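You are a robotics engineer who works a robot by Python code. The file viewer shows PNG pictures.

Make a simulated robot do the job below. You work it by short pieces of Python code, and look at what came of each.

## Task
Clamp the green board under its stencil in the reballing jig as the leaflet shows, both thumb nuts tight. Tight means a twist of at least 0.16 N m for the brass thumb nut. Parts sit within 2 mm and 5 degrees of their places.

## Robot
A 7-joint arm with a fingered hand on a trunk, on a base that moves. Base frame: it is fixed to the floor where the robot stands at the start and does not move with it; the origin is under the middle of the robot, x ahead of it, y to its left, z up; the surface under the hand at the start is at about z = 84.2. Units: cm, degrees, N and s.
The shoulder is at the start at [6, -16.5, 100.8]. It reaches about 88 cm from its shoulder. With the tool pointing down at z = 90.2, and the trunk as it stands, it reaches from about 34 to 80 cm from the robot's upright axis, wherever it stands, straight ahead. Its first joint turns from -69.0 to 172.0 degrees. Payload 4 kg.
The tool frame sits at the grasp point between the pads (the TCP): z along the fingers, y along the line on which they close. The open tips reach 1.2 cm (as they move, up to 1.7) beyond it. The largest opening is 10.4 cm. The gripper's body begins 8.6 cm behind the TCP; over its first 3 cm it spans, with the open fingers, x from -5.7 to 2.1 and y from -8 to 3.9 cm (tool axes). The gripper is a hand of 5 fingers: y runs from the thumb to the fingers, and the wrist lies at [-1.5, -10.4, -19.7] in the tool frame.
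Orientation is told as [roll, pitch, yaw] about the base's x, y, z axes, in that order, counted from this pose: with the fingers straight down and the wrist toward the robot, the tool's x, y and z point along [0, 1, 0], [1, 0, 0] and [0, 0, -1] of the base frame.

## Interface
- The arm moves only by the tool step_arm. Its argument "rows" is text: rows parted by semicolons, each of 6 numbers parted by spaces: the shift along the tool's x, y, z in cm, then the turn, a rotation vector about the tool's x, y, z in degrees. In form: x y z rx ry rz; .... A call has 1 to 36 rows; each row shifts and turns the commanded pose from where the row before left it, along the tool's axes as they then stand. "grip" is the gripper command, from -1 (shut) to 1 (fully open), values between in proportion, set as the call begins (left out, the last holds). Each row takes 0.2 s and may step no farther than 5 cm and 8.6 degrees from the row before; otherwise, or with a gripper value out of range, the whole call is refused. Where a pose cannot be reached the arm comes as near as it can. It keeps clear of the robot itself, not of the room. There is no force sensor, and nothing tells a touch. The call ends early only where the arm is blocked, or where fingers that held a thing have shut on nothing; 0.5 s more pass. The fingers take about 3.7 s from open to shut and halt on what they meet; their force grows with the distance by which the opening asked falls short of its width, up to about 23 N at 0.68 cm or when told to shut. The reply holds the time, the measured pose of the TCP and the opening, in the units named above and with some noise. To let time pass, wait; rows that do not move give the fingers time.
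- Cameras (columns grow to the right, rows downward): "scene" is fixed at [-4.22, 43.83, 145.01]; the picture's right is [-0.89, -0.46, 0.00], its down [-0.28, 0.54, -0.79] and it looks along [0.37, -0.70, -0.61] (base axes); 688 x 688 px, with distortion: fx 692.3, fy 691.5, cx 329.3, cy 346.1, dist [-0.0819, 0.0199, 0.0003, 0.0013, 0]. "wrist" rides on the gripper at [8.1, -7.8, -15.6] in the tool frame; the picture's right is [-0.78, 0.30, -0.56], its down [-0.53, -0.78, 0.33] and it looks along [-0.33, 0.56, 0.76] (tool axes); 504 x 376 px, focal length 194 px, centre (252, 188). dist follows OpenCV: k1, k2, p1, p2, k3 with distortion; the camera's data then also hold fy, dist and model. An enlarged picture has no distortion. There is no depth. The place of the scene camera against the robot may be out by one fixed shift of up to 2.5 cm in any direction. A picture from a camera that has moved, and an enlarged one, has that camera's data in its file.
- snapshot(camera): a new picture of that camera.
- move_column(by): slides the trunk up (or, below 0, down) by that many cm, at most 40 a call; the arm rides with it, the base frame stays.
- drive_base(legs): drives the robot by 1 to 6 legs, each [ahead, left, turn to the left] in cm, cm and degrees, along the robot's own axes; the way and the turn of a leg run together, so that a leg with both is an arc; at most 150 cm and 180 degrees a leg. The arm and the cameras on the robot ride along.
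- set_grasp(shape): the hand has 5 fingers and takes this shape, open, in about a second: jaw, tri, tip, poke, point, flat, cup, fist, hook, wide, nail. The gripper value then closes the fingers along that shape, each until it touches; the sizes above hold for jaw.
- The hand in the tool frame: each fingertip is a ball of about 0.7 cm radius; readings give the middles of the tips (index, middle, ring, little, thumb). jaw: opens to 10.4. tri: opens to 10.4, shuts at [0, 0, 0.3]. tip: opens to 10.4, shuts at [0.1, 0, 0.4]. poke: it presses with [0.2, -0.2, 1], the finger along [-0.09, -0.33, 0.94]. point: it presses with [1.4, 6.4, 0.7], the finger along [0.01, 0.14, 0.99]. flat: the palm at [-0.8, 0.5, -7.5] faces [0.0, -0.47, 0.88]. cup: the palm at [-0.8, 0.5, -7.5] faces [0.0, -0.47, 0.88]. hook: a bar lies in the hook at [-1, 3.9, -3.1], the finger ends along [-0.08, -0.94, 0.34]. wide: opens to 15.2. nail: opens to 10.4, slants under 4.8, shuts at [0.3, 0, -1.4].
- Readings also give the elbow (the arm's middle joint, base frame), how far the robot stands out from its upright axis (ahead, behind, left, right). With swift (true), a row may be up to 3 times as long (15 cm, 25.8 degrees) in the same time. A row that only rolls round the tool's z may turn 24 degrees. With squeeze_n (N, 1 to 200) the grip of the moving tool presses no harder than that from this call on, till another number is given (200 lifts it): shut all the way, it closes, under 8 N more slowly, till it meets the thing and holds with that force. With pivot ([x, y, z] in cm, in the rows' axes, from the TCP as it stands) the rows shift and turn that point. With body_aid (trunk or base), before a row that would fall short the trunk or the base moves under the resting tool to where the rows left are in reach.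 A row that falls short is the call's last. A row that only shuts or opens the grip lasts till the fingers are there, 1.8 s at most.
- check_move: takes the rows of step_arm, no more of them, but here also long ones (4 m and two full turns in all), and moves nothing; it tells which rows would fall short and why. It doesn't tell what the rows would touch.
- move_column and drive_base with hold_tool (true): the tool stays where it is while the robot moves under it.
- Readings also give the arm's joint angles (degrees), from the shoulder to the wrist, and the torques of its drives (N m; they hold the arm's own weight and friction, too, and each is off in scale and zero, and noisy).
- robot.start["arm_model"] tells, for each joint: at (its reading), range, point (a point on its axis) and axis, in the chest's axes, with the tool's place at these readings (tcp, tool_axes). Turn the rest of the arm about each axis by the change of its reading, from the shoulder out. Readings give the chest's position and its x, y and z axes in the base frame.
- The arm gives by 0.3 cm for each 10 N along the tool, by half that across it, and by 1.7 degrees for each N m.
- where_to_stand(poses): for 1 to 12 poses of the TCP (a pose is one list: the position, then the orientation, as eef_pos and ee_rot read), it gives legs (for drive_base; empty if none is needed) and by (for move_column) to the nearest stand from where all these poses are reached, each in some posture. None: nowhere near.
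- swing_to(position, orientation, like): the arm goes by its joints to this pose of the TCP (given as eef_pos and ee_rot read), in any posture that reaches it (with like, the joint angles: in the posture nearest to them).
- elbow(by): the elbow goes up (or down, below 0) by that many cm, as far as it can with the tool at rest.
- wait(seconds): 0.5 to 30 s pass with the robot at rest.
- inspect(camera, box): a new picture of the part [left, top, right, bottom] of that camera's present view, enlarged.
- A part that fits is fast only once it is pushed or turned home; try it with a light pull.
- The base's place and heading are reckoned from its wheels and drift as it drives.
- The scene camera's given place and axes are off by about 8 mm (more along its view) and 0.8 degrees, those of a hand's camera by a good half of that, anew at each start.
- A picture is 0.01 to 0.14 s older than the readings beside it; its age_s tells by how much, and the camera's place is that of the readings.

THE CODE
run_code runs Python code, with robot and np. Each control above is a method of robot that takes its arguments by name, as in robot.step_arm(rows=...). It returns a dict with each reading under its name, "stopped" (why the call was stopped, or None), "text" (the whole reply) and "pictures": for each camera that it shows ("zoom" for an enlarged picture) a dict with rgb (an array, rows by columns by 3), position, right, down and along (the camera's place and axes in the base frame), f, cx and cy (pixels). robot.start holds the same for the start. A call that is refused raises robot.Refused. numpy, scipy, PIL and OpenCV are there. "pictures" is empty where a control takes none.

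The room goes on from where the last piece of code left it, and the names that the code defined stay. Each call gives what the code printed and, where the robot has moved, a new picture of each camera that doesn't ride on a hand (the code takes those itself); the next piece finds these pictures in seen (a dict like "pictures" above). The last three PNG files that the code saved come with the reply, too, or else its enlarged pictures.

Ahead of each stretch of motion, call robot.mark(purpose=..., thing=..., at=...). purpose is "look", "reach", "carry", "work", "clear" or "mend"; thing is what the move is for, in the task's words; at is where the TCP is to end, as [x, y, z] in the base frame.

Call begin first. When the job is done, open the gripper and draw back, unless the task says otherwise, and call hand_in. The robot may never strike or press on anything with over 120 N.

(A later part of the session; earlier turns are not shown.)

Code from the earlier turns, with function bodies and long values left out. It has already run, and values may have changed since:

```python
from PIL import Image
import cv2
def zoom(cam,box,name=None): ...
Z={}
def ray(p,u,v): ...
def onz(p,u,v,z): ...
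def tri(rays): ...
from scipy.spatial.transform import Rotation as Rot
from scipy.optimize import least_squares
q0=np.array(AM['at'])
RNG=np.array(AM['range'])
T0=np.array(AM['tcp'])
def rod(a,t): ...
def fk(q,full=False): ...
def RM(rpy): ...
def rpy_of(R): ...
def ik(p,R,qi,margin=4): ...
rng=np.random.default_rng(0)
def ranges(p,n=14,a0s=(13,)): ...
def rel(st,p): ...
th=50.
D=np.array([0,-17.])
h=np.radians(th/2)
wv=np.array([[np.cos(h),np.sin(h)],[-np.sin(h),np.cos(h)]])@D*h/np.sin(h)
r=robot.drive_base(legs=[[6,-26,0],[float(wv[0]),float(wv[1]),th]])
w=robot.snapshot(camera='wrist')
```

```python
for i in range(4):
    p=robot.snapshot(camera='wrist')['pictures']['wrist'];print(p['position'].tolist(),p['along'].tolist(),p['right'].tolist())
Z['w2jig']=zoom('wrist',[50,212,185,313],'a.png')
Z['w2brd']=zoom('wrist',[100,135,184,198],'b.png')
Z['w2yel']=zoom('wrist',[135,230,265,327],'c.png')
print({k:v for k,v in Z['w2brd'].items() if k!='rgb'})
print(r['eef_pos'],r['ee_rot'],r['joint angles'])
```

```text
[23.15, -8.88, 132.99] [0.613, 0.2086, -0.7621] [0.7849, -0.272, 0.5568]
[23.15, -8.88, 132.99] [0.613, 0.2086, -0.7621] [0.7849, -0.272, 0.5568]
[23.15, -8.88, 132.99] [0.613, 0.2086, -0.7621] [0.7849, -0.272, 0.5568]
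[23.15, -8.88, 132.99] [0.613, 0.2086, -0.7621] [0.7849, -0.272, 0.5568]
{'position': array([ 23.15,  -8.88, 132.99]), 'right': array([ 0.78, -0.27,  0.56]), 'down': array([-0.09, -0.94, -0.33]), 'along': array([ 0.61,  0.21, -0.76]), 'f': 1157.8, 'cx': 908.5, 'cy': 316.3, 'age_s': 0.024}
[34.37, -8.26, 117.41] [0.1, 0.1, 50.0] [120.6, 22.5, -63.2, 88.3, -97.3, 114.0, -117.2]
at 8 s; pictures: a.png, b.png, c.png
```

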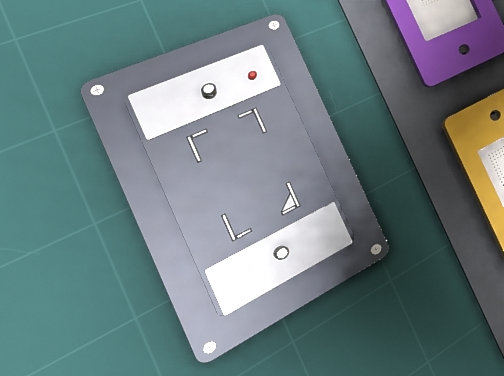

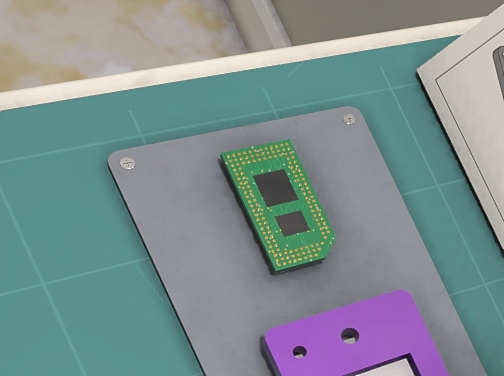

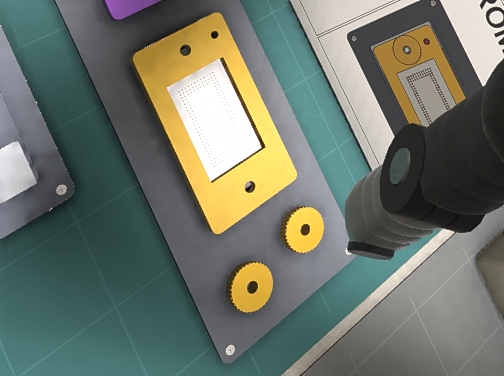

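```python
VIEW={};OBS=[]
def addobs(view,p,d,sig=0.8):
    if view not in VIEW:
        R=np.array([p['right'],p['down'],p['along']]).T
        U,_,Vt=np.linalg.svd(R)
        VIEW[view]=(np.array(p['position'],float),U@Vt)
    for k,(u,v) in d.items():
        OBS.append((view,k,(u-p['cx'])/p['f'],(v-p['cy'])/p['f'],sig/p['f']))
addobs('scene',Z['brd'],dict(TFL=(22,471),TNL=(473,570),BFL=(188,431),BNL=(327,461),BNR=(448,229),PL=(454,56),PP=(549,74)))
addobs('scene',Z['yel'],dict(TFR=(314,87),TNR=(651,137),NF=(357,133),NN=(532,139),HR=(377,240),HL=(237,495),HP=(150,481),JFR=(672,500),PR=(157,641)))
addobs('scene',Z['jig'],dict(JFL=(91,546),JNL=(480,621),JFR=(286,91),JNR=(632,149),SL=(314,362),SR=(428,70.5),PIN=(221,383)))
addobs('w0',Z['w0brd'],dict(TFL=(160,30),BFL=(126,138),BNL=(69,240),BNR=(291,246),PL=(441,206),PP=(412,274)))
addobs('w0',Z['w0yel'],dict(TFR=(452,89),TNR=(426,297),NF=(402,143),NN=(401,247),HR=(316,189),HL=(113,181),HP=(127,126)))
addobs('w0',Z['w0jig'],dict(JFR=(314,357),PR=(232,204.5)))
addobs('w2',Z['w2jig'],dict(JNL=(97,90),JFL=(274,25),JFR=(376,249),JNR=(209.5,347),SL=(208.5,89.5),SR=(281,253),PIN=(252,74.5)))
addobs('w2',Z['w2brd'],dict(TNL=(127.5,163),TFL=(349,119),BNL=(221,152),BFL=(290,139),BNR=(277,271),PL=(350,335.5),PP=(299.5,352)))
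addobs('w2',Z['w2yel'],dict(TNR=(230,350),NF=(305,229.5),NN=(252.5,287),HR=(250,186.5),HL=(185.5,50.5),HP=(215,35),JFR=(61.5,189.5)))
GROUPS=[['TFL','TNL','TFR','TNR'],['JFL','JNL','JFR','JNR'],['BFL','BNL','BNR'],['HR','HL','HP','PL','PP','PR'],['NF','NN'],['SL','SR']]
LM={};CAL=dict(s=np.zeros(6),w=np.zeros(6));VN={}
def campose(view,cal,vn):
    o,R=VIEW[view]
    if view=='scene':
        return o+cal['s'][:3],R@Rot.from_rotvec(np.radians(cal['s'][3:])).as_matrix()
    n=vn[view];Rn=Rot.from_rotvec(np.radians(n[3:])).as_matrix()
    return o+n[:3]+R@cal['w'][:3],Rn@R@Rot.from_rotvec(np.radians(cal['w'][3:])).as_matrix()
EXTRA=[]
def ba(verbose=True):
    names=sorted(set(o[1] for o in OBS));views=[v for v in VIEW if v!='scene']
    for n in names:
        if n not in LM:
            rs=[]
            for v,k,x,y,s in OBS:
                if k==n:
                    d=VIEW[v][1]@np.array([x,y,1]);rs.append((VIEW[v][0],d/np.linalg.norm(d)))
            LM[n]=tri(rs)[0]
    x0=np.r_[CAL['s'],CAL['w'],np.concatenate([VN.get(v,np.zeros(6)) for v in views]),np.concatenate([LM[n] for n in names])]
    def un(x):
        cal=dict(s=x[:6],w=x[6:12]);vn={v:x[12+6*i:18+6*i] for i,v in enumerate(views)};b=12+6*len(views)
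        return cal,vn,{n:x[b+3*i:b+3*i+3] for i,n in enumerate(names)}
    def res(x):
        cal,vn,lm=un(x);cp={v:campose(v,cal,vn) for v in VIEW};r=[]
        for v,k,a,b,s in OBS:
            c=cp[v][1].T@(lm[k]-cp[v][0]);r+=[(c[0]/c[2]-a)/s,(c[1]/c[2]-b)/s]
        r+=list(cal['s']/np.array([1.5,1.5,1.5,.6,.6,.6]))+list(cal['w']/np.array([.3,.3,.4,.3,.3,.3]))
        for v in views:
            r+=list(vn[v]/(np.array([.7,.7,.06,.08,.08,.6]) if v in('w0','w1') else np.array([.05,.05,.05,.08,.08,.08])))
        for g in GROUPS:
            g=[k for k in g if k in lm]
            r+=[(lm[k][2]-lm[g[0]][2])/0.01 for k in g[1:]]
        for e in EXTRA: r+=list(e(cal,vn,lm,cp))
        return np.array(r)
    s=least_squares(res,x0,loss='soft_l1',f_scale=2)
    cal,vn,lm=un(s.x);CAL.update(cal);VN.update(vn);LM.update(lm)
    sd=un(np.sqrt(np.diag(np.linalg.inv(s.jac.T@s.jac))))
    if verbose:
        print('cost',2*s.cost,'n',len(s.fun)-len(x0));print(CAL);print(sd[0]);print(VN)
        for n in names:print(n,LM[n],sd[2][n])
        for i,o in enumerate(OBS):
            if np.abs(s.fun[2*i:2*i+2]).max()>2.2:print('big',o[:2],s.fun[2*i:2*i+2])
ba()
for a,b in [('SL','SR'),('HL','HR'),('HL','HP'),('SL','PIN'),('BNL','BNR'),('BNL','BFL'),('JNL','JNR'),('JFL','JFR'),('JNL','JFL'),('TNL','TNR'),('TNL','TFL'),('NN','NF')]:
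    d=LM[b]-LM[a];print(a,b,np.linalg.norm(d[:2]).round(3),np.degrees(np.arctan2(d[1],d[0])).round(2))
```

```text
cost 20.928893943791433 n 67
{'s': array([-0.69,  0.4 , -0.7 , -0.11, -0.32,  0.13]), 'w': array([ 0.08,  0.09, -0.03, -0.19, -0.38,  0.13])}
{'s': array([0.76, 1.1 , 0.45, 0.09, 0.24, 0.21]), 'w': array([0.29, 0.29, 0.37, 0.2 , 0.2 , 0.23])}
{'w0': array([-0.64,  0.15, -0.  ,  0.03,  0.01,  0.44]), 'w2': array([ 0.  , -0.  ,  0.  , -0.01, -0.  , -0.01])}
BFL [32.36 13.67 86.89] [0.39 0.53 1.  ]
BNL [29.91 13.09 86.89] [0.37 0.52 1.  ]
BNR [31.09  8.17 86.9 ] [0.37 0.44 1.  ]
HL [36.11 -7.35 87.44] [0.41 0.32 0.99]
HP [37.9  -6.91 87.44] [0.43 0.32 0.99]
HR [ 38.1  -15.65  87.44] [0.43 0.36 0.99]
JFL [25.96  0.46 86.09] [0.35 0.35 1.02]
JFR [ 29.08 -12.53  86.09] [0.35 0.33 1.02]
JNL [18.59 -1.28 86.09] [0.37 0.34 1.02]
JNR [ 21.71 -14.27  86.08] [0.35 0.34 1.02]
NF [ 40.81 -19.05  87.16] [0.47 0.4  1.  ]
NN [ 37.22 -20.64  87.16] [0.42 0.42 1.  ]
PIN [24.63 -2.33 88.54] [0.34 0.33 0.97]
PL [33.1   5.19 87.44] [0.38 0.4  0.99]
PP [31.31  4.76 87.44] [0.37 0.4  0.99]
PR [35.09 -3.11 87.44] [0.4  0.33 0.99]
SL [22.85 -2.78 89.53] [0.35 0.32 0.95]
SR [ 24.81 -11.04  89.53] [0.34 0.32 0.95]
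TFL [34.92 15.1  85.91] [0.41 0.56 1.02]
TFR [ 43.67 -21.48  85.91] [0.51 0.44 1.02]
TNL [26.99 13.19 85.91] [0.36 0.52 1.02]
TNR [ 35.76 -23.38  85.91] [0.41 0.46 1.02]
SL SR 8.488 -76.61
HL HR 8.534 -76.49
HL HP 1.843 13.93
SL PIN 1.841 14.16
BNL BNR 5.058 -76.51
BNL BFL 2.518 13.34
JNL JNR 13.359 -76.49
JFL JFR 13.366 -76.49
JNL JFL 7.569 13.32
TNL TNR 37.608 -76.51
TNL TFL 8.157 13.5
NN NF 3.929 23.94
at 8 s; pictures: none, as the robot has not moved
```

```python
LAST=r
CMD=[np.array(r['eef_pos'],float),RM(r['ee_rot'])]
LOG=[]
def g_of(gap): return float(np.clip(gap/5.2-1,-1,1))
def mkrows(poses):
    p,R=CMD;rows=[]
    for pn,Rn in poses:
        rows.append(np.r_[R.T@(pn-p),np.degrees(Rot.from_matrix(R.T@Rn).as_rotvec())]);p,R=pn,Rn
    return '; '.join(' '.join('%.4f'%v for v in x) for x in rows)
def line(p1,R1,step=2.5,astep=6,n=None,start=None,ease=True):
    p0,R0=start or CMD;p1=np.array(p1,float)
    rv=Rot.from_matrix(R1@R0.T).as_rotvec()
    if n is None: n=max(1,int(np.ceil(max(np.linalg.norm(p1-p0)/step,np.degrees(np.linalg.norm(rv))/astep))))
    s=np.arange(1,n+1)/n
    if ease and n>3: s=s-0.35*np.sin(2*np.pi*s)/(2*np.pi)
    return [(p0+(p1-p0)*t,Rot.from_rotvec(rv*t).as_matrix()@R0) for t in s]
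def brief(r):
    print('t',r['clock'],'pos',r['eef_pos'],'rot',r['ee_rot'],'gap',r['finger_gap'],'| cmd',CMD[0],rpy_of(CMD[1]),'stopped',r['stopped'])
    print('   q',r['joint angles'],'tau',r['joint torques'],'chest',r['chest position'])
    print('   tips',r['fingertips'])
def run(poses,quiet=False,**kw):
    global LAST
    r=robot.step_arm(rows=mkrows(poses),**kw)
    if r['stopped']:
        print(r['text']);CMD[:]=[np.array(r['eef_pos'],float),RM(r['ee_rot'])]
    else: CMD[:]=[poses[-1][0].copy(),poses[-1][1].copy()]
    LAST=r;LOG.append((CMD[0].copy(),CMD[1].copy(),{k:v for k,v in r.items() if k!='pictures'}))
    if not quiet: brief(r)
    return r
def wsnap(name='w.png'):
    p=robot.snapshot(camera='wrist')['pictures']['wrist']
    if name: Image.fromarray(p['rgb']).save(name)
    return p
YAW=13.5
path=line([31.2,10.9,97],RM([0,0,YAW]))
c=robot.check_move(rows=mkrows(path+[(np.array([31.2,10.9,84]),RM([0,0,YAW]))]));print(c['text'])
c=robot.check_move(rows=mkrows([(np.array([23.8,-7,88]),RM([0,0,YAW])),(np.array([24.8,-11,88]),RM([0,0,100])),(np.array([24.8,-11,88]),RM([0,0,10])),(np.array([24.8,-11,88]),RM([0,0,-80]))]));print(c['text'])
robot.mark(purpose='reach',thing='green board',at=[31.2,10.9,97])
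r=robot.set_grasp(shape='nail');brief(r)
r=run(path,grip=g_of(3.6));print(r['text'],r['pictures'].keys())
wsnap();
```

```text
every row is in reach
fingertips at the last pose, as now bent (base frame): [[36.6, 12.8, 83.8], [37.1, 11.2, 83.7], [37.5, 9.5, 84.1], [37.7, 8.0, 86.0], [25.4, 9.5, 83.8]]
every row is in reach
fingertips at the last pose, as now bent (base frame): [[26.3, -16.6, 87.7], [24.7, -17.0, 87.6], [23.0, -17.3, 88.0], [21.5, -17.4, 89.9], [23.7, -5.2, 87.8]]
t 8.7 pos [34.54, -8.33, 117.52] rot [0.2, 0.1, 49.9] gap 9.72 | cmd [ 34.37  -8.26 117.41] [ 0.1  0.1 50. ] stopped None
   q [120.6, 22.6, -63.2, 88.3, -97.3, 114.0, -117.2] tau [14.28, -0.18, 5.49, -2.46, -0.63, -0.35, -0.19] chest [2.59, -44.33, 100.81]
   tips [[0.0, 5.78, 0.15], [-0.95, -0.4, -4.26], [-2.5, -0.83, -5.07], [-3.58, -0.92, -5.51], [0.0, -5.91, 0.21]]
t 11.9 pos [31.05, 11.01, 96.7] rot [0.1, 0.2, 13.4] gap 3.57 | cmd [31.2 10.9 97. ] [ 0.   0.  13.5] stopped None
   q [112.5, -8.0, -95.6, 58.6, -103.2, 101.1, -82.1] tau [17.72, 3.71, 5.05, -2.25, -0.72, 0.09, -0.19] chest [2.43, -44.13, 100.81]
   tips [[0.15, 2.49, -1.33], [-0.86, -0.34, -4.76], [-2.47, -0.75, -5.51], [-3.53, -0.85, -6.12], [0.21, -2.57, -1.55]]
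clock: 11.9
eef_pos: [31.05, 11.01, 96.7]
ee_rot: [0.1, 0.2, 13.4]
finger_gap: 3.57
shape: nail
fingertips: [[0.15, 2.49, -1.33], [-0.86, -0.34, -4.76], [-2.47, -0.75, -5.51], [-3.53, -0.85, -6.12], [0.21, -2.57, -1.55]]
joint angles: [112.5, -8.0, -95.6, 58.6, -103.2, 101.1, -82.1]
joint torques: [17.72, 3.71, 5.05, -2.25, -0.72, 0.09, -0.19]
elbow: [33.63, -22.43, 113.38]
joints allow a turn about the tool's z of: [30.0, -80.0]
trunk travel left (down, up): [-50.3, 40.7]
robot x, y, heading: [1.89, -44.65, 50.2]
stands out: [66.8, 24.0, 24.5, 24.0]
chest position: [2.43, -44.13, 100.81]
chest axes: [[0.6434, 0.7655, -0.003], [-0.7655, 0.6434, 0.0003], [0.0022, 0.0021, 1.0]] dict_keys([])
at 12 s; pictures: scene, w.png
```

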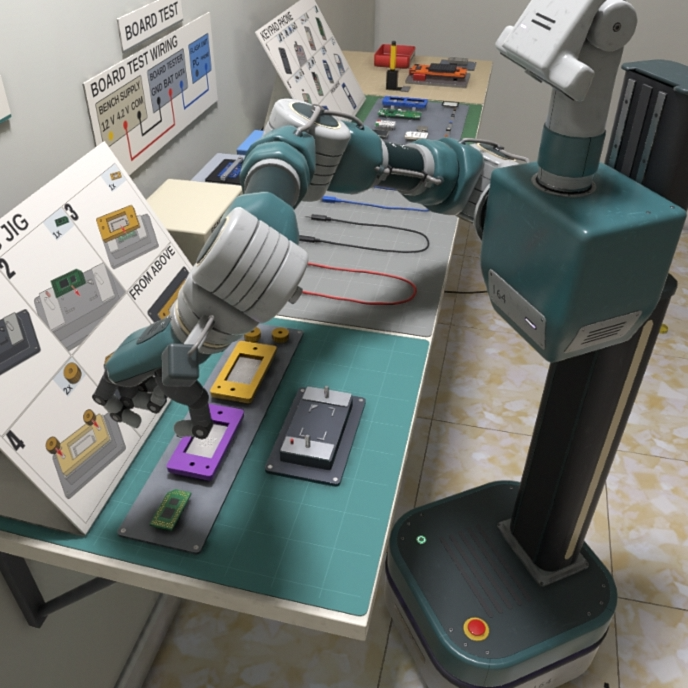

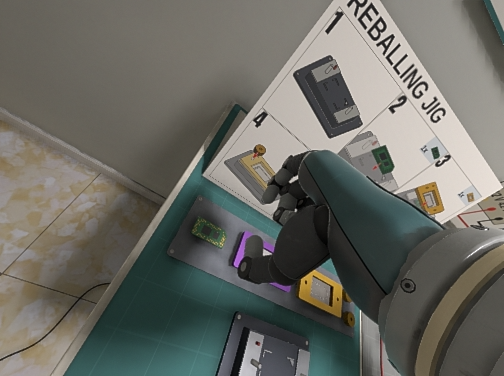

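```python
Z['s3hand']=zoom('scene',[90,345,220,475],'a.png')
Z['w3brd']=zoom('wrist',[160,192,260,267],'b.png')
Z['w3tips']=zoom('wrist',[170,170,330,290],'c.png')
```

```text
at 12 s; pictures: a.png, b.png, c.png
```

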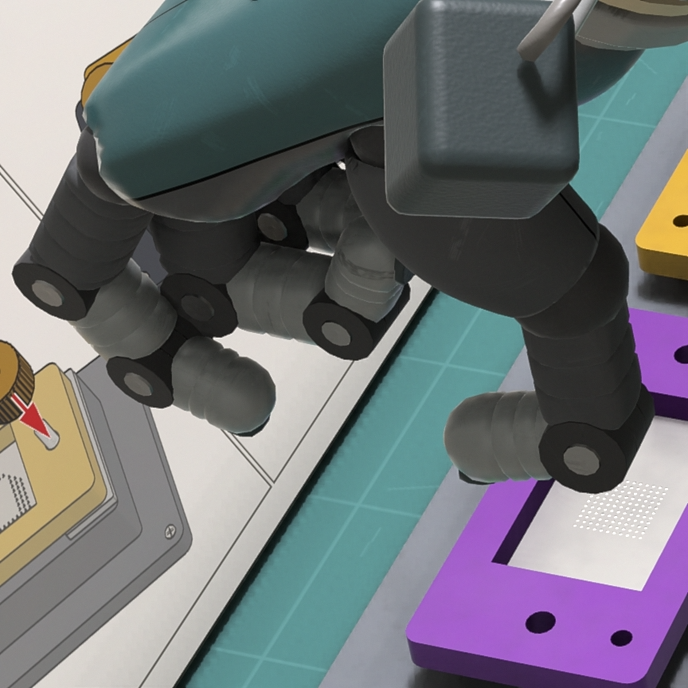

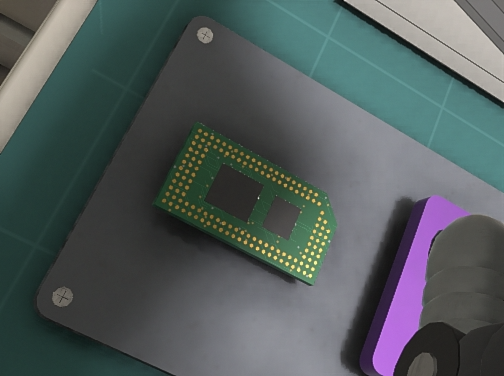

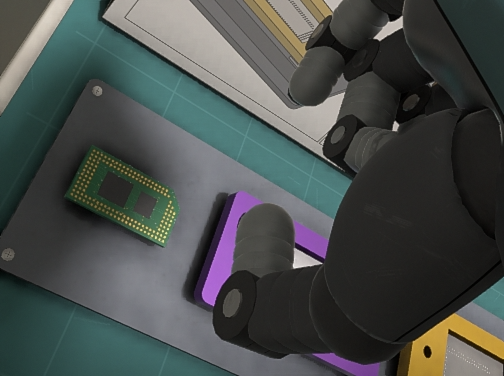

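```python
Z['w3jig']=zoom('wrist',[215,301,315,376],'a.png')
Z['w3yel']=zoom('wrist',[280,262,380,337],'b.png')
```

```text
at 12 s; pictures: a.png, b.png
```

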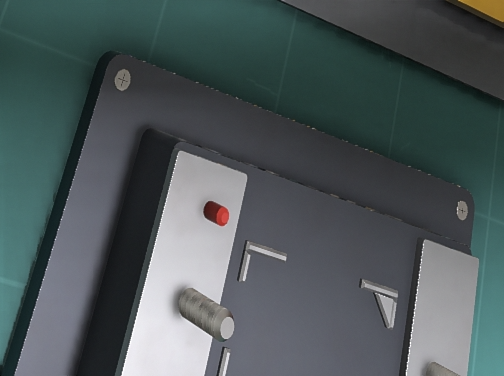

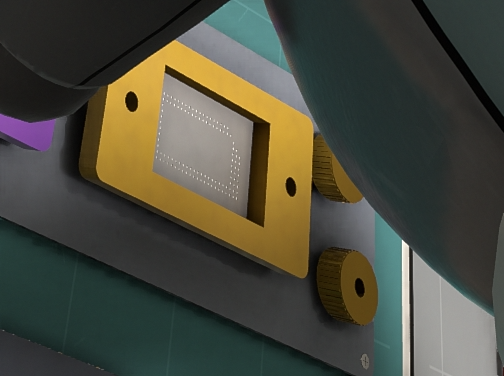

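```python
addobs('w3',Z['w3brd'],dict(TFL=(205,35),TNL=(62.5,297),BFL=(197.5,122.5),BNL=(154.5,202.5),BNR=(315,284)))
addobs('w3',Z['w3jig'],dict(JFL=(123,79.5),JFR=(462,210),PIN=(223,215),SL=(227.5,328)))
addobs('w3',Z['w3yel'],dict(HL=(131.5,101.5),HR=(291.5,186.5),NN=(359.7,287),TNR=(365,361.5)))
import inspect as _i
def ba(verbose=True):
    names=sorted(set(o[1] for o in OBS));views=[v for v in VIEW if v!='scene']
    for n in names:
        if n not in LM:
            rs=[]
            for v,k,x,y,s in OBS:
                if k==n:
                    d=VIEW[v][1]@np.array([x,y,1]);rs.append((VIEW[v][0],d/np.linalg.norm(d)))
            LM[n]=tri(rs)[0]
    x0=np.r_[CAL['s'],CAL['w'],np.concatenate([VN.get(v,np.zeros(6)) for v in views]),np.concatenate([LM[n] for n in names])]
    def un(x):
        cal=dict(s=x[:6],w=x[6:12]);vn={v:x[12+6*i:18+6*i] for i,v in enumerate(views)};b=12+6*len(views)
        return cal,vn,{n:x[b+3*i:b+3*i+3] for i,n in enumerate(names)}
    def res(x):
        cal,vn,lm=un(x);cp={v:campose(v,cal,vn) for v in VIEW};r=[]
        for v,k,a,b,s in OBS:
            c=cp[v][1].T@(lm[k]-cp[v][0]);r+=[(c[0]/c[2]-a)/s,(c[1]/c[2]-b)/s]
        r+=list(cal['s']/np.array([1.5,1.5,1.5,.6,.6,.6]))+list(cal['w']/np.array([.3,.3,.4,.3,.3,.3]))
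        for v in views:
            r+=list(vn[v]/(np.array([.7,.7,.1,.1,.1,.6]) if v in('w0','w1') else np.array([.1,.1,.1,.1,.1,.1])))
        for g in GROUPS:
            g=[k for k in g if k in lm]
            r+=[(lm[k][2]-lm[g[0]][2])/0.01 for k in g[1:]]
        for e in EXTRA: r+=list(e(cal,vn,lm,cp))
        return np.array(r)
    s=least_squares(res,x0,loss='soft_l1',f_scale=2)
    cal,vn,lm=un(s.x);CAL.update(cal);VN.update(vn);LM.update(lm)
    sd=un(np.sqrt(np.diag(np.linalg.inv(s.jac.T@s.jac))))
    if verbose:
        print('cost',2*s.cost,'n',len(s.fun)-len(x0));print(CAL);print(sd[0]);print(VN)
        for n in names:print(n,LM[n],sd[2][n])
        for i,o in enumerate(OBS):
            if np.abs(s.fun[2*i:2*i+2]).max()>2.2:print('big',o[:2],s.fun[2*i:2*i+2])
        print('extra',s.fun[-8:])
# nominal wrist camera in the tool frame
Rt=RM(LAST['ee_rot']);pt=np.array(LAST['eef_pos'])
WO=Rt.T@(VIEW['w3'][0]-pt);WR=Rt.T@VIEW['w3'][1];print(WO,WR.T.round(4).tolist())
def tipobs(view,cam,p,tip,uv,sig=0.06):
    a,b=(uv[0]-p['cx'])/p['f'],(uv[1]-p['cy'])/p['f']
    tip=np.array(tip)
    def e(cal,vn,lm,cp):
        o,R=VIEW[view];n=vn[view];Rn=Rot.from_rotvec(np.radians(n[3:])).as_matrix()
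        X=o+n[:3]+Rn@R@WR.T@(tip-WO)
        c=cp[cam][1].T@(X-cp[cam][0])
        return [(c[0]-a*c[2])/sig,(c[1]-b*c[2])/sig]
    EXTRA.append(e)
ft=LAST['fingertips']
tipobs('w3','scene',Z['s3hand'],ft[0],(237,393));tipobs('w3','scene',Z['s3hand'],ft[4],(488,436))
tipobs('w3','w3',Z['w3tips'],ft[0],(312,85));tipobs('w3','w3',Z['w3tips'],ft[4],(267,230))
ba()
for a,b in [('SL','SR'),('HL','HR'),('HL','HP'),('SL','PIN'),('BNL','BNR'),('BNL','BFL'),('JNL','JNR'),('JFL','JFR'),('JNL','JFL'),('TNL','TNR'),('TNL','TFL'),('NN','NF')]:
    d=LM[b]-LM[a];print(a,b,np.linalg.norm(d[:2]).round(3),np.degrees(np.arctan2(d[1],d[0])).round(2))
zoom('scene',[105,395,155,445],'a.png');zoom('scene',[167,402,217,452],'b.png');zoom('wrist',[240,170,310,222],'c.png');
```

```text
[  8.2   -7.82 -15.55] [[-0.7761, 0.2942, -0.5577], [-0.5347, -0.7759, 0.3347], [-0.3343, 0.558, 0.7595]]
cost 37.92115785657347 n 101
{'s': array([-2.  ,  1.82, -0.38, -0.1 , -0.43,  0.07]), 'w': array([-0.18,  0.09, -0.29, -0.18, -0.39,  0.01])}
{'s': array([0.29, 0.28, 0.27, 0.08, 0.21, 0.18]), 'w': array([0.06, 0.08, 0.2 , 0.18, 0.13, 0.19])}
{'w0': array([-0.32,  0.32, -0.04,  0.06,  0.01,  0.46]), 'w2': array([-0.01, -0.01, -0.02, -0.02,  0.01, -0.01]), 'w3': array([ 0.02, -0.01,  0.06, -0.03, -0.02, -0.01])}
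BFL [32.2  14.29 85.59] [0.15 0.11 0.2 ]
BNL [29.68 13.7  85.58] [0.15 0.11 0.2 ]
BNR [30.91  8.63 85.59] [0.14 0.11 0.2 ]
HL [36.11 -7.33 86.15] [0.16 0.12 0.2 ]
HP [37.95 -6.87 86.15] [0.16 0.12 0.2 ]
HR [ 38.18 -15.86  86.15] [0.17 0.14 0.2 ]
JFL [25.65  0.7  84.76] [0.15 0.11 0.2 ]
JFR [ 28.89 -12.67  84.76] [0.17 0.13 0.2 ]
JNL [18.07 -1.11 84.76] [0.16 0.12 0.2 ]
JNR [ 21.31 -14.47  84.76] [0.18 0.14 0.2 ]
NF [ 40.97 -19.35  85.86] [0.19 0.16 0.2 ]
NN [ 37.28 -21.    85.86] [0.19 0.16 0.2 ]
PIN [24.3  -2.18 87.26] [0.15 0.11 0.19]
PL [32.98  5.57 86.15] [0.14 0.1  0.2 ]
PP [31.14  5.12 86.15] [0.14 0.1  0.2 ]
PR [35.05 -2.96 86.15] [0.15 0.11 0.2 ]
SL [22.44 -2.64 88.31] [0.16 0.11 0.19]
SR [ 24.49 -11.12  88.31] [0.17 0.13 0.19]
TFL [34.83 15.77 84.57] [0.15 0.12 0.2 ]
TFR [ 43.92 -21.85  84.57] [0.2  0.17 0.2 ]
TNL [26.67 13.79 84.57] [0.15 0.12 0.2 ]
TNR [ 35.79 -23.82  84.57] [0.2  0.18 0.2 ]
extra [ 0.41  0.06 -0.73 -0.95 -0.98 -0.04 -0.06  0.39]
SL SR 8.729 -76.43
HL HR 8.786 -76.34
HL HP 1.897 14.04
SL PIN 1.917 13.86
BNL BNR 5.209 -76.34
BNL BFL 2.582 13.31
JNL JNR 13.743 -76.37
JFL JFR 13.751 -76.35
JNL JFL 7.785 13.44
TNL TNR 38.695 -76.37
TNL TFL 8.394 13.62
NN NF 4.043 24.06
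at 12 s; pictures: a.png, b.png, c.png
```

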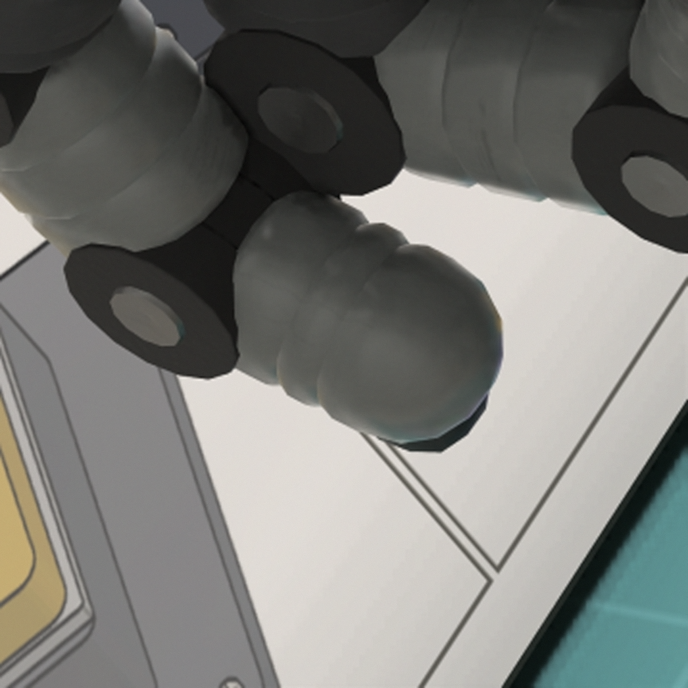

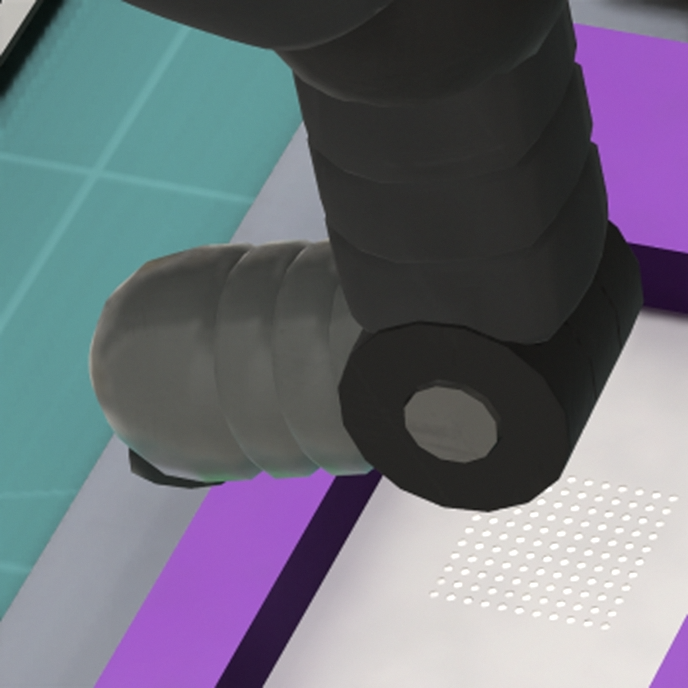

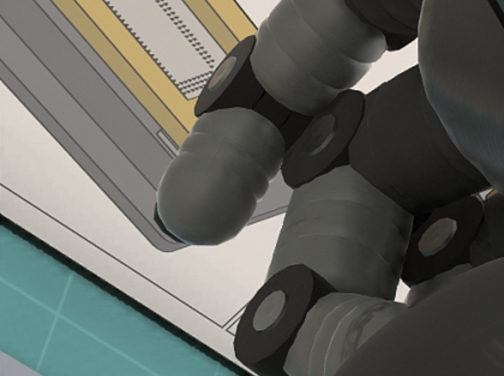

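```python
def cam(view,p):
    o,R=campose(view,CAL,VN);q=dict(p);q.update(position=o,right=R[:,0],down=R[:,1],along=R[:,2]);return q
def proj(p,X):
    d=np.atleast_2d(X)-p['position'];z=d@p['along']
    return np.c_[p['cx']+p['f']*(d@p['right'])/z,p['cy']+p['f']*(d@p['down'])/z]
def crop(p,box,s,name,polys=(),pts=()):
    l,t,r_,b=box
    im=cv2.resize(np.ascontiguousarray(p['rgb'][t:b,l:r_]),None,fx=s,fy=s,interpolation=cv2.INTER_CUBIC)
    for P,col in polys:
        uv=((proj(p,np.array(P))-[l,t])*s-0.5)
        cv2.polylines(im,[np.round(uv*16).astype(np.int32)],True,col,1,cv2.LINE_AA,4)
    for P,col in pts:
        uv=((proj(p,np.array(P))-[l,t])*s-0.5)
        for u in uv: cv2.drawMarker(im,tuple(int(round(a)) for a in u),col,cv2.MARKER_CROSS,9,1)
    Image.fromarray(im).save(name)
Z['nest']=zoom('scene',[293,396,343,446],'a.png')
Z['brd2']=zoom('scene',[143,483,198,538],'b.png')
Z['w3nest']=zoom('wrist',[252,338,302,376],'c.png')
```

```text
at 12 s; pictures: a.png, b.png, c.png
```

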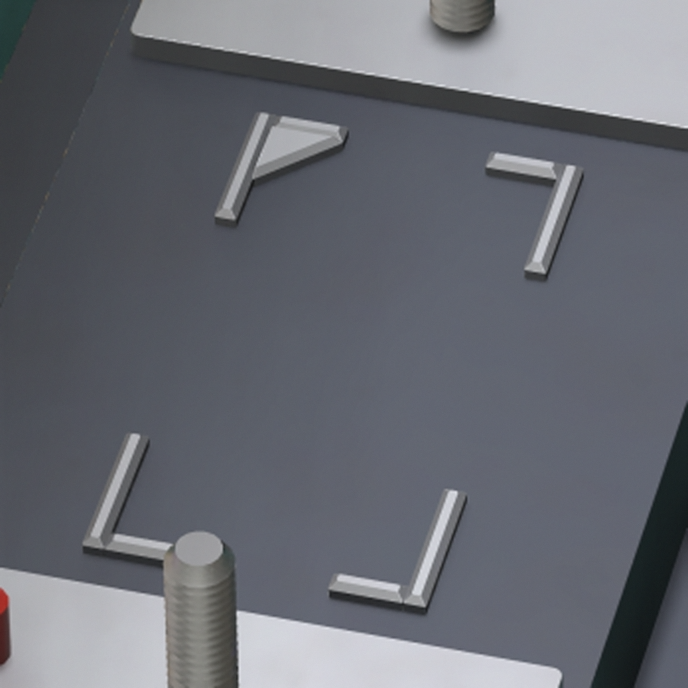

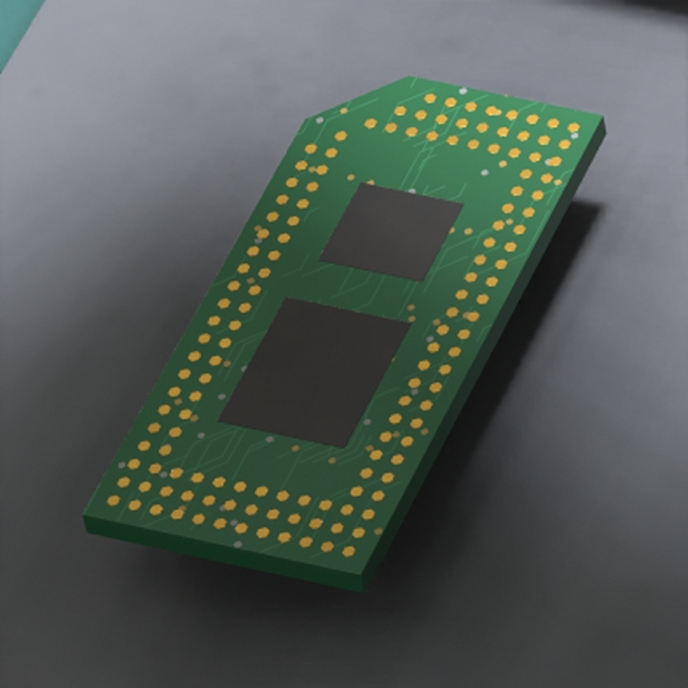

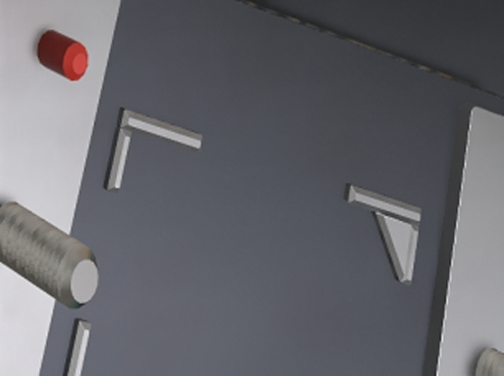

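```python
def jigframe():
    global YAW,JC,EU,EV
    d=(LM['JNL']-LM['JNR'])+(LM['JFL']-LM['JFR'])+(LM['TNL']-LM['TNR'])
    YAW=np.degrees(np.arctan2(d[1],d[0]))-90
    JC=(LM['SL']+LM['SR'])/2;JC[2]=0
    EU=np.array([np.cos(np.radians(YAW)),np.sin(np.radians(YAW)),0]);EV=np.array([-EU[1],EU[0],0])
def J(X): d=np.array(X)-JC;return np.array([d@EU,d@EV,d[2]])
def W(u,v,z): return JC+u*EU+v*EV+np.array([0,0,z])
jigframe();print(YAW,JC)
np.set_printoptions(precision=3)
sn=cam('scene',Z['nest']);wn=cam('w3',Z['w3nest']);sj=cam('scene',Z['jig']);wj=cam('w3',Z['w3jig']);sb=cam('scene',Z['brd2'])
for n,a,b in [('FLend',(135,434.5),(201,143)),('FRend',(228,207),(354,193)),('ledgeR',(133,35),(473,108))]:
    x,e=tri([ray(sn,*a),ray(wn,*b)]);print(n,J(x),np.array(e))
x,e=tri([ray(sj,188,365),ray(wj,247,174)]);print('ledgeL',J(x),np.array(e))
zb=tri([ray(sn,135,434.5),ray(wn,201,143)])[0][2]
for n,uv in [('FL long end',(135,434.5)),('FL long c',(96,537)),('NL long end',(453,491)),('NL long c',(416,595)),('FR long end',(228,207)),('FR c',(264,114)),('NR end',(536,262)),('NR c',(571,166.5)),('NL short',(339,580)),('NL short2',(403,591)),('FL short',(114,540)),('NR short',(495,157)),('NR short2',(553,166))]:
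    print(n,J(onz(sn,*uv,zb)))
for n,uv in [('NRend bot L',(525,276)),('NRend bot R',(546,279)),('NL bot R',(425,611)),('NLshort bot',(330,595)),('ledge bottom',(137,55))]:
    print(n,J(onz(sn,*uv,zb-0.1)),J(onz(sn,*uv,zb-0.15)))
zt=LM['BNL'][2]
for n,uv in [('BFL',(83,515)),('BNL',(362,573)),('BNR',(605,116)),('c1',(407,76)),('c2',(305,120))]: print(n,J(onz(sb,*uv,zt)))
print([J(onz(sb,364,592,zt-t)) for t in (.2,.24,.28)])
for k in LM: print(k,J(LM[k]))
```

```text
13.633093100185732 [23.46 -6.88  0.  ]
FLend [ 1.447  1.418 86.468] [0.01 0.01]
FRend [ 1.447 -1.575 86.41 ] [0.016 0.016]
ledgeR [ 2.859 -3.467 86.553] [0.016 0.016]
ledgeL [ 2.899  3.43  86.623] [0.006 0.006]
FL long end [ 1.447  1.431 86.468]
FL long c [ 1.429  2.712 86.468]
NL long end [-1.408  1.438 86.468]
NL long c [-1.412  2.723 86.468]
FR long end [ 1.432 -1.539 86.468]
FR c [ 1.443 -2.796 86.468]
NR end [-1.41  -1.508 86.468]
NR c [-1.414 -2.786 86.468]
NL short [-0.729  2.708 86.468]
NL short2 [-1.293  2.703 86.468]
FL short [ 1.269  2.709 86.468]
NR short [-0.722 -2.744 86.468]
NR short2 [-1.256 -2.754 86.468]
NRend bot L [-1.333 -1.413 86.368] [-1.32  -1.464 86.318]
NRend bot R [-1.523 -1.42  86.368] [-1.51  -1.471 86.318]
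NL bot R [-1.509  2.793 86.368] [-1.496  2.745 86.318]
NLshort bot [-0.673  2.804 86.368] [-0.66   2.757 86.318]
ledge bottom [ 2.807 -3.388 86.368] [ 2.823 -3.44  86.318]
BFL [13.477 18.52  85.584]
BNL [10.889 18.501 85.584]
BNR [10.87  13.344 85.584]
c1 [12.798 13.344 85.584]
c2 [13.479 14.038 85.584]
[array([10.882, 18.545, 85.384]), array([10.9  , 18.519, 85.344]), array([10.919, 18.492, 85.304])]
BFL [13.478 18.516 85.585]
BNL [10.896 18.53  85.584]
BNR [10.898 13.321 85.592]
HL [12.182 -3.413 86.151]
HP [14.079 -3.399 86.151]
HR [ 12.187 -12.199  86.151]
JFL [ 3.908  6.848 84.76 ]
JFR [ 3.911 -6.904 84.76 ]
JNL [-3.877  6.874 84.76 ]
JNR [-3.878 -6.869 84.759]
NF [ 14.078 -16.245  85.858]
NN [ 10.102 -16.977  85.858]
PIN [ 1.922  4.372 87.261]
PL [12.181  9.856 86.151]
PP [10.291  9.854 86.151]
PR [12.18   1.079 86.151]
SL [ 0.005  4.365 88.314]
SR [-0.005 -4.365 88.314]
TFL [16.386 19.328 84.571]
TFR [ 16.357 -19.373  84.571]
TNL [ 7.992 19.331 84.571]
TNR [  7.99  -19.364  84.571]
at 12 s; pictures: none, as the robot has not moved
```

```python
def ortho(p,C,hu,hv,res=0.01):
    # top view in jig axes: columns to -v (right), rows to -u (toward the robot)
    nu,nv=int(round(2*hu/res))+1,int(round(2*hv/res))+1
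    uu=hu-res*np.arange(nu);vv=hv-res*np.arange(nv)
    X=C+uu[:,None,None]*EU+vv[None,:,None]*EV
    uv=proj(p,X.reshape(-1,3)).reshape(nu,nv,2).astype(np.float32)-0.5
    return cv2.remap(p['rgb'],uv[...,0],uv[...,1],cv2.INTER_CUBIC,borderMode=cv2.BORDER_REPLICATE),X
def findcirc(p,C,rad,sign=0,h=0.9):
    im,X=ortho(p,C,h,h);g=np.log(im.astype(np.float32).mean(2)+12)
    n=int(rad*100+8);yy,xx=np.mgrid[-n:n+1,-n:n+1];d=np.hypot(xx,yy)-rad*100
    k=-d*np.exp(-d*d/(2*2.5**2));k[k>0]/=k[k>0].sum();k[k<0]/=-k[k<0].sum()
    s=cv2.filter2D(g,-1,k.astype(np.float32));s=np.abs(s) if sign==0 else s*sign
    s[:n]=0;s[-n:]=0;s[:,:n]=0;s[:,-n:]=0
    i,j=np.unravel_index(s.argmax(),s.shape)
    im=im.copy();cv2.circle(im,(int(j),int(i)),int(round(rad*100))+4,(255,0,0),1,cv2.LINE_AA)
    return X[i,j],s[i,j],im
RAD={**{k:(.23,1) for k in ['TFL','TNL','TFR','TNR','JFL','JNL','JFR','JNR']},**{k:(.335,-1) for k in ['PL','PR','HL','HR']},'PP':(.25,-1),'HP':(.25,-1),'NF':(.3,-1),'NN':(.3,-1)}
def wcam(p,n=np.zeros(6)):
    R=np.array([p['right'],p['down'],p['along']]).T;U,_,Vt=np.linalg.svd(R);R=U@Vt
    o=p['position']+n[:3]+R@CAL['w'][:3];R=Rot.from_rotvec(np.radians(n[3:])).as_matrix()@R@Rot.from_rotvec(np.radians(CAL['w'][3:])).as_matrix()
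    q=dict(p);q.update(position=o,right=R[:,0],down=R[:,1],along=R[:,2]);return q
def wzoom(X,w=84,name=None,full=None):
    full=full or wsnap(None)
    u,v=proj(wcam(full),X)[0];h=w*376/504
    if not(3<u<501 and 3<v<373): return None
    l=int(np.clip(u-w/2,0,504-w));t=int(np.clip(v-h/2,0,376-h))
    return zoom('wrist',[l,t,l+w,int(round(t+h))],name)
def sproj(X):
    o,R=campose('scene',CAL,VN);c=R.T@(np.array(X)-o);x,y=c[:2]/c[2];r2=x*x+y*y;k=1-0.0819*r2+0.0199*r2*r2
    return 329.3+692.3*x*k,346.1+691.5*y*k
def szoom(X,w=114,name=None):
    u,v=sproj(X);l=int(np.clip(u-w/2,0,688-w));t=int(np.clip(v-w/2,0,688-w))
    return cam('scene',zoom('scene',[l,t,l+w,t+w],name))
def sheet(ims,name,cols=5):
    while len(ims)%cols: ims=ims+[np.zeros_like(ims[0])]
    Image.fromarray(np.vstack([np.hstack(ims[i:i+cols]) for i in range(0,len(ims),cols)])).save(name)
def sight(names=None,name='l.png',camera='wrist'):
    out={};ims=[];full=wsnap(None) if camera=='wrist' else None
    for k in names or RAD:
        if camera=='wrist':
            p=wzoom(LM[k],full=full)
            if p is None: continue
            q=wcam(p)
        else: p=q=szoom(LM[k])
        X,s,im=findcirc(q,LM[k],*RAD[k])
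        cv2.putText(im,'%s %.2f'%(k,s),(2,14),0,0.5,(255,255,0),1);ims.append(im)
        out[k]=(p,tuple(proj(q,X)[0]),s,J(X)-J(LM[k]))
    sheet(ims,name)
    print({k:(v[3][:2].round(2).tolist(),round(float(v[2]),2)) for k,v in out.items()})
    return out
S3=sight();SS=sight(name='m.png',camera='scene')
```

```text
{'TFL': ([-0.06, 0.03], 0.47), 'TNL': ([-0.05, 0.04], 0.4), 'TFR': ([-0.38, 0.38], 0.01), 'TNR': ([-0.03, 0.16], 0.3), 'JFL': ([-0.04, 0.08], 0.47), 'JFR': ([-0.04, 0.12], 0.42), 'PL': ([-0.12, 0.06], 0.09), 'PR': ([-0.31, -0.46], 0.04), 'HL': ([-0.05, 0.1], 1.1), 'HR': ([-0.06, 0.14], 0.98), 'PP': ([-0.57, 0.24], 0.37), 'HP': ([0.13, -0.51], 0.23), 'NF': ([-0.31, -0.33], 0.03), 'NN': ([-0.06, 0.16], 1.24)}
{'TFL': ([-0.02, 0.01], 0.48), 'TNL': ([-0.01, 0.01], 0.51), 'TFR': ([-0.11, -0.57], 0.01), 'TNR': ([-0.02, 0.04], 0.27), 'JFL': ([-0.02, 0.03], 0.5), 'JNL': ([-0.02, 0.02], 0.55), 'JFR': ([-0.04, 0.03], 0.42), 'JNR': ([-0.02, 0.01], 0.43), 'PL': ([-0.02, 0.01], 1.1), 'PR': ([-0.01, 0.0], 1.01), 'HL': ([-0.02, 0.01], 1.05), 'HR': ([-0.03, 0.02], 0.94), 'PP': ([-0.02, 0.01], 1.1), 'HP': ([-0.02, -0.01], 0.98), 'NF': ([-0.04, 0.02], 0.65), 'NN': ([-0.04, 0.02], 1.22)}
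at 12 s; pictures: l.png, m.png
```

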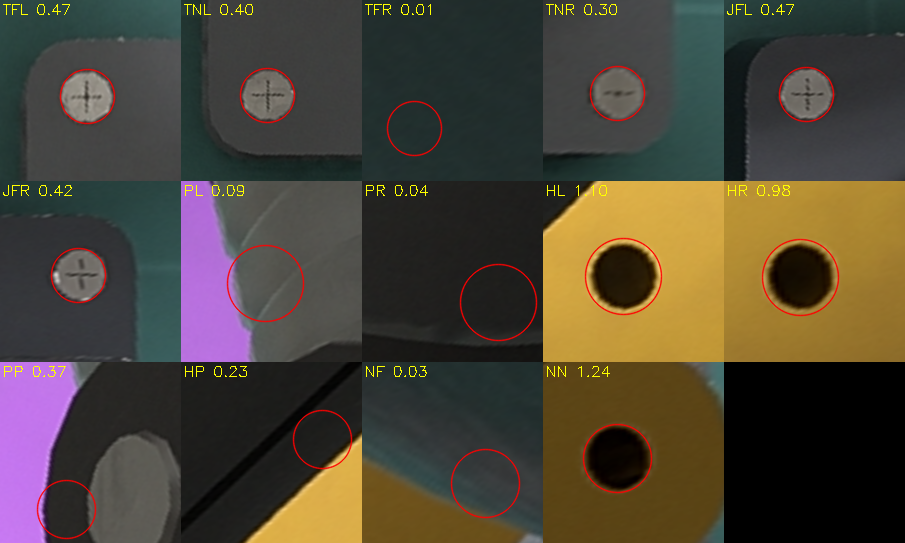

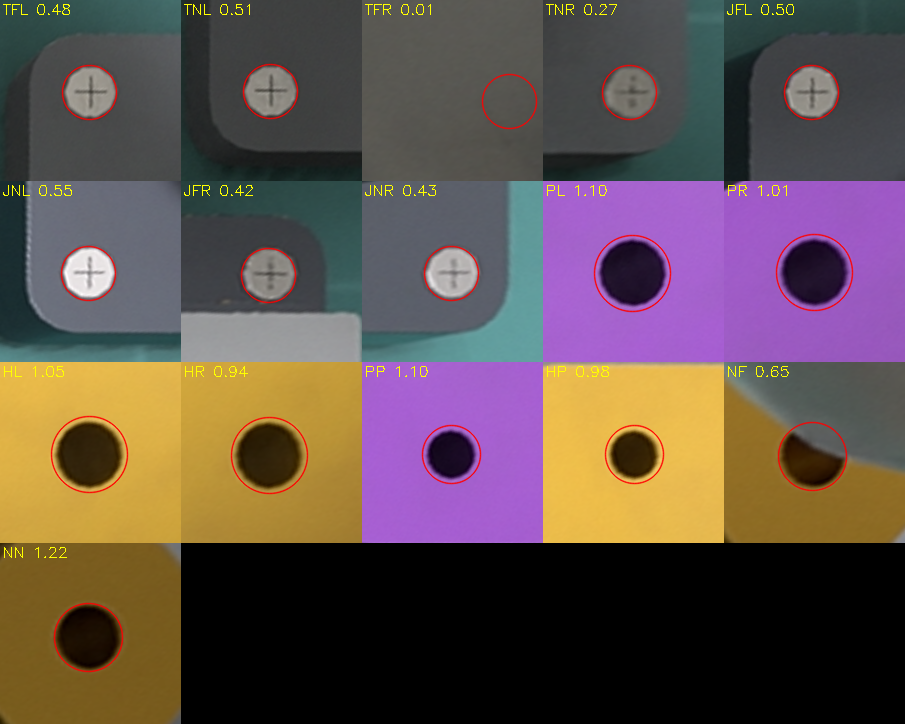

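```python
for k in ['TFL','TNL','TFR','TNR','JFL','JNL','JFR','JNR']:RAD[k]=(.26,1)
RAD['NF']=RAD['NN']=(.315,-1);RAD['PP']=RAD['HP']=(.24,-1)
OBS[:]=[(v,k,a+0.7*s/0.8,b+0.7*s/0.8,s*1.2) for v,k,a,b,s in OBS]
def good(S):
    g={k:v for k,v in S.items() if v[2]>(0.22 if RAD[k][1]>0 else 0.7)}
    if not g: return g
    med=np.median([v[3] for v in g.values()],axis=0)
    return {k:v for k,v in g.items() if np.linalg.norm(v[3]-med)<0.3}
for k,v in good(S3).items(): addobs('w3',v[0],{k:v[1]},0.5)
for k,v in good(SS).items(): addobs('scene',v[0],{k:v[1]},0.5)
ba(False);jigframe()
def toolpose(view):
    o,R=VIEW[view];n=VN[view];Rt=Rot.from_rotvec(np.radians(n[3:])).as_matrix()@R@WR.T
    return o+n[:3]-Rt@WO,Rt
CUR='w3';NV=3
def locate(names=None):
    global CUR,NV
    S=good(sight(names));NV+=1;CUR='w%d'%NV
    addobs(CUR,wsnap(None),{})
    for k,v in S.items(): addobs(CUR,v[0],{k:v[1]},0.6)
    ba(False);jigframe()
    p,R=toolpose(CUR)
    print(CUR,list(S),'tool',p,'J',J(p),rpy_of(R),'noise',VN[CUR],'true-cmd',p-CMD[0])
    return p,R
def goal(p,R):
    # commanded pose that brings the true tool to p,R, from the last sighting
    return np.array(p)-OFF[0],OFF[1].T@R
def setoff():
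    p,R=toolpose(CUR);OFF[:]=[p-CMD[0],R@CMD[1].T]
OFF=[0,0];setoff();print(OFF[0],YAW,CAL)
BC=(LM['BFL']+LM['BNR'])/2;print(J(BC))
R1=RM([0,0,YAW]);p1=BC+[0,0,0.15]-R1@np.array([0.2,0,-1.33])
robot.mark(purpose='reach',thing='green board',at=p1.round(1).tolist())
r=run(line(*goal(p1,R1),step=1.6))
p,R=locate();print('want',p1,'board in tool',R.T@(BC-p))
szoom(BC,90,'a.png');wzoom(BC,120,'b.png');
```

```text
[-0.111  0.094 -0.237] 13.669616534441232 {'s': array([-2.047,  1.78 , -0.443, -0.054, -0.49 ,  0.079]), 'w': array([-0.196,  0.1  , -0.252, -0.142, -0.366, -0.008])}
[12.191 15.922 85.561]
t 14.3 pos [31.82, 11.27, 84.61] rot [0.1, 0.0, 13.7] gap 3.57 | cmd [31.746 11.148 84.618] [-0.051 -0.182 13.777] stopped None
   q [99.0, -5.4, -96.9, 65.7, -114.5, 97.1, -74.8] tau [19.22, 1.59, 5.97, -1.68, -0.65, 0.23, -0.16] chest [2.43, -44.05, 100.94]
   tips [[0.15, 2.49, -1.33], [-0.86, -0.34, -4.76], [-2.47, -0.75, -5.51], [-3.53, -0.85, -6.12], [0.21, -2.57, -1.55]]
{'TFL': ([-0.34, 0.11], 0.24), 'TNL': ([-0.23, 0.09], 0.5), 'TFR': ([-0.36, -0.2], 0.01), 'TNR': ([-0.5, -0.56], 0.1), 'JFL': ([-0.17, 0.23], 0.61), 'PL': ([-0.14, 0.08], 0.02), 'PR': ([0.44, 0.0], 0.01), 'HL': ([0.4, -0.42], 0.22), 'HR': ([-0.49, -0.49], 0.01), 'PP': ([-0.43, -0.58], 0.24), 'HP': ([-0.58, 0.22], 0.01), 'NF': ([-0.51, -0.51], 0.05), 'NN': ([-0.05, -0.04], 0.0)}
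w4 ['TFL', 'TNL', 'JFL'] tool [31.773 11.133 84.557] J [12.424 15.597 84.557] [ 0.039  0.123 13.81 ] noise [ 0.095  0.016  0.067  0.011 -0.052 -0.035] true-cmd [ 0.027 -0.014 -0.061]
want [31.635 11.241 84.381] board in tool [ 0.339 -0.11  -1.004]
at 14 s; pictures: scene, l.png, a.png, b.png
```

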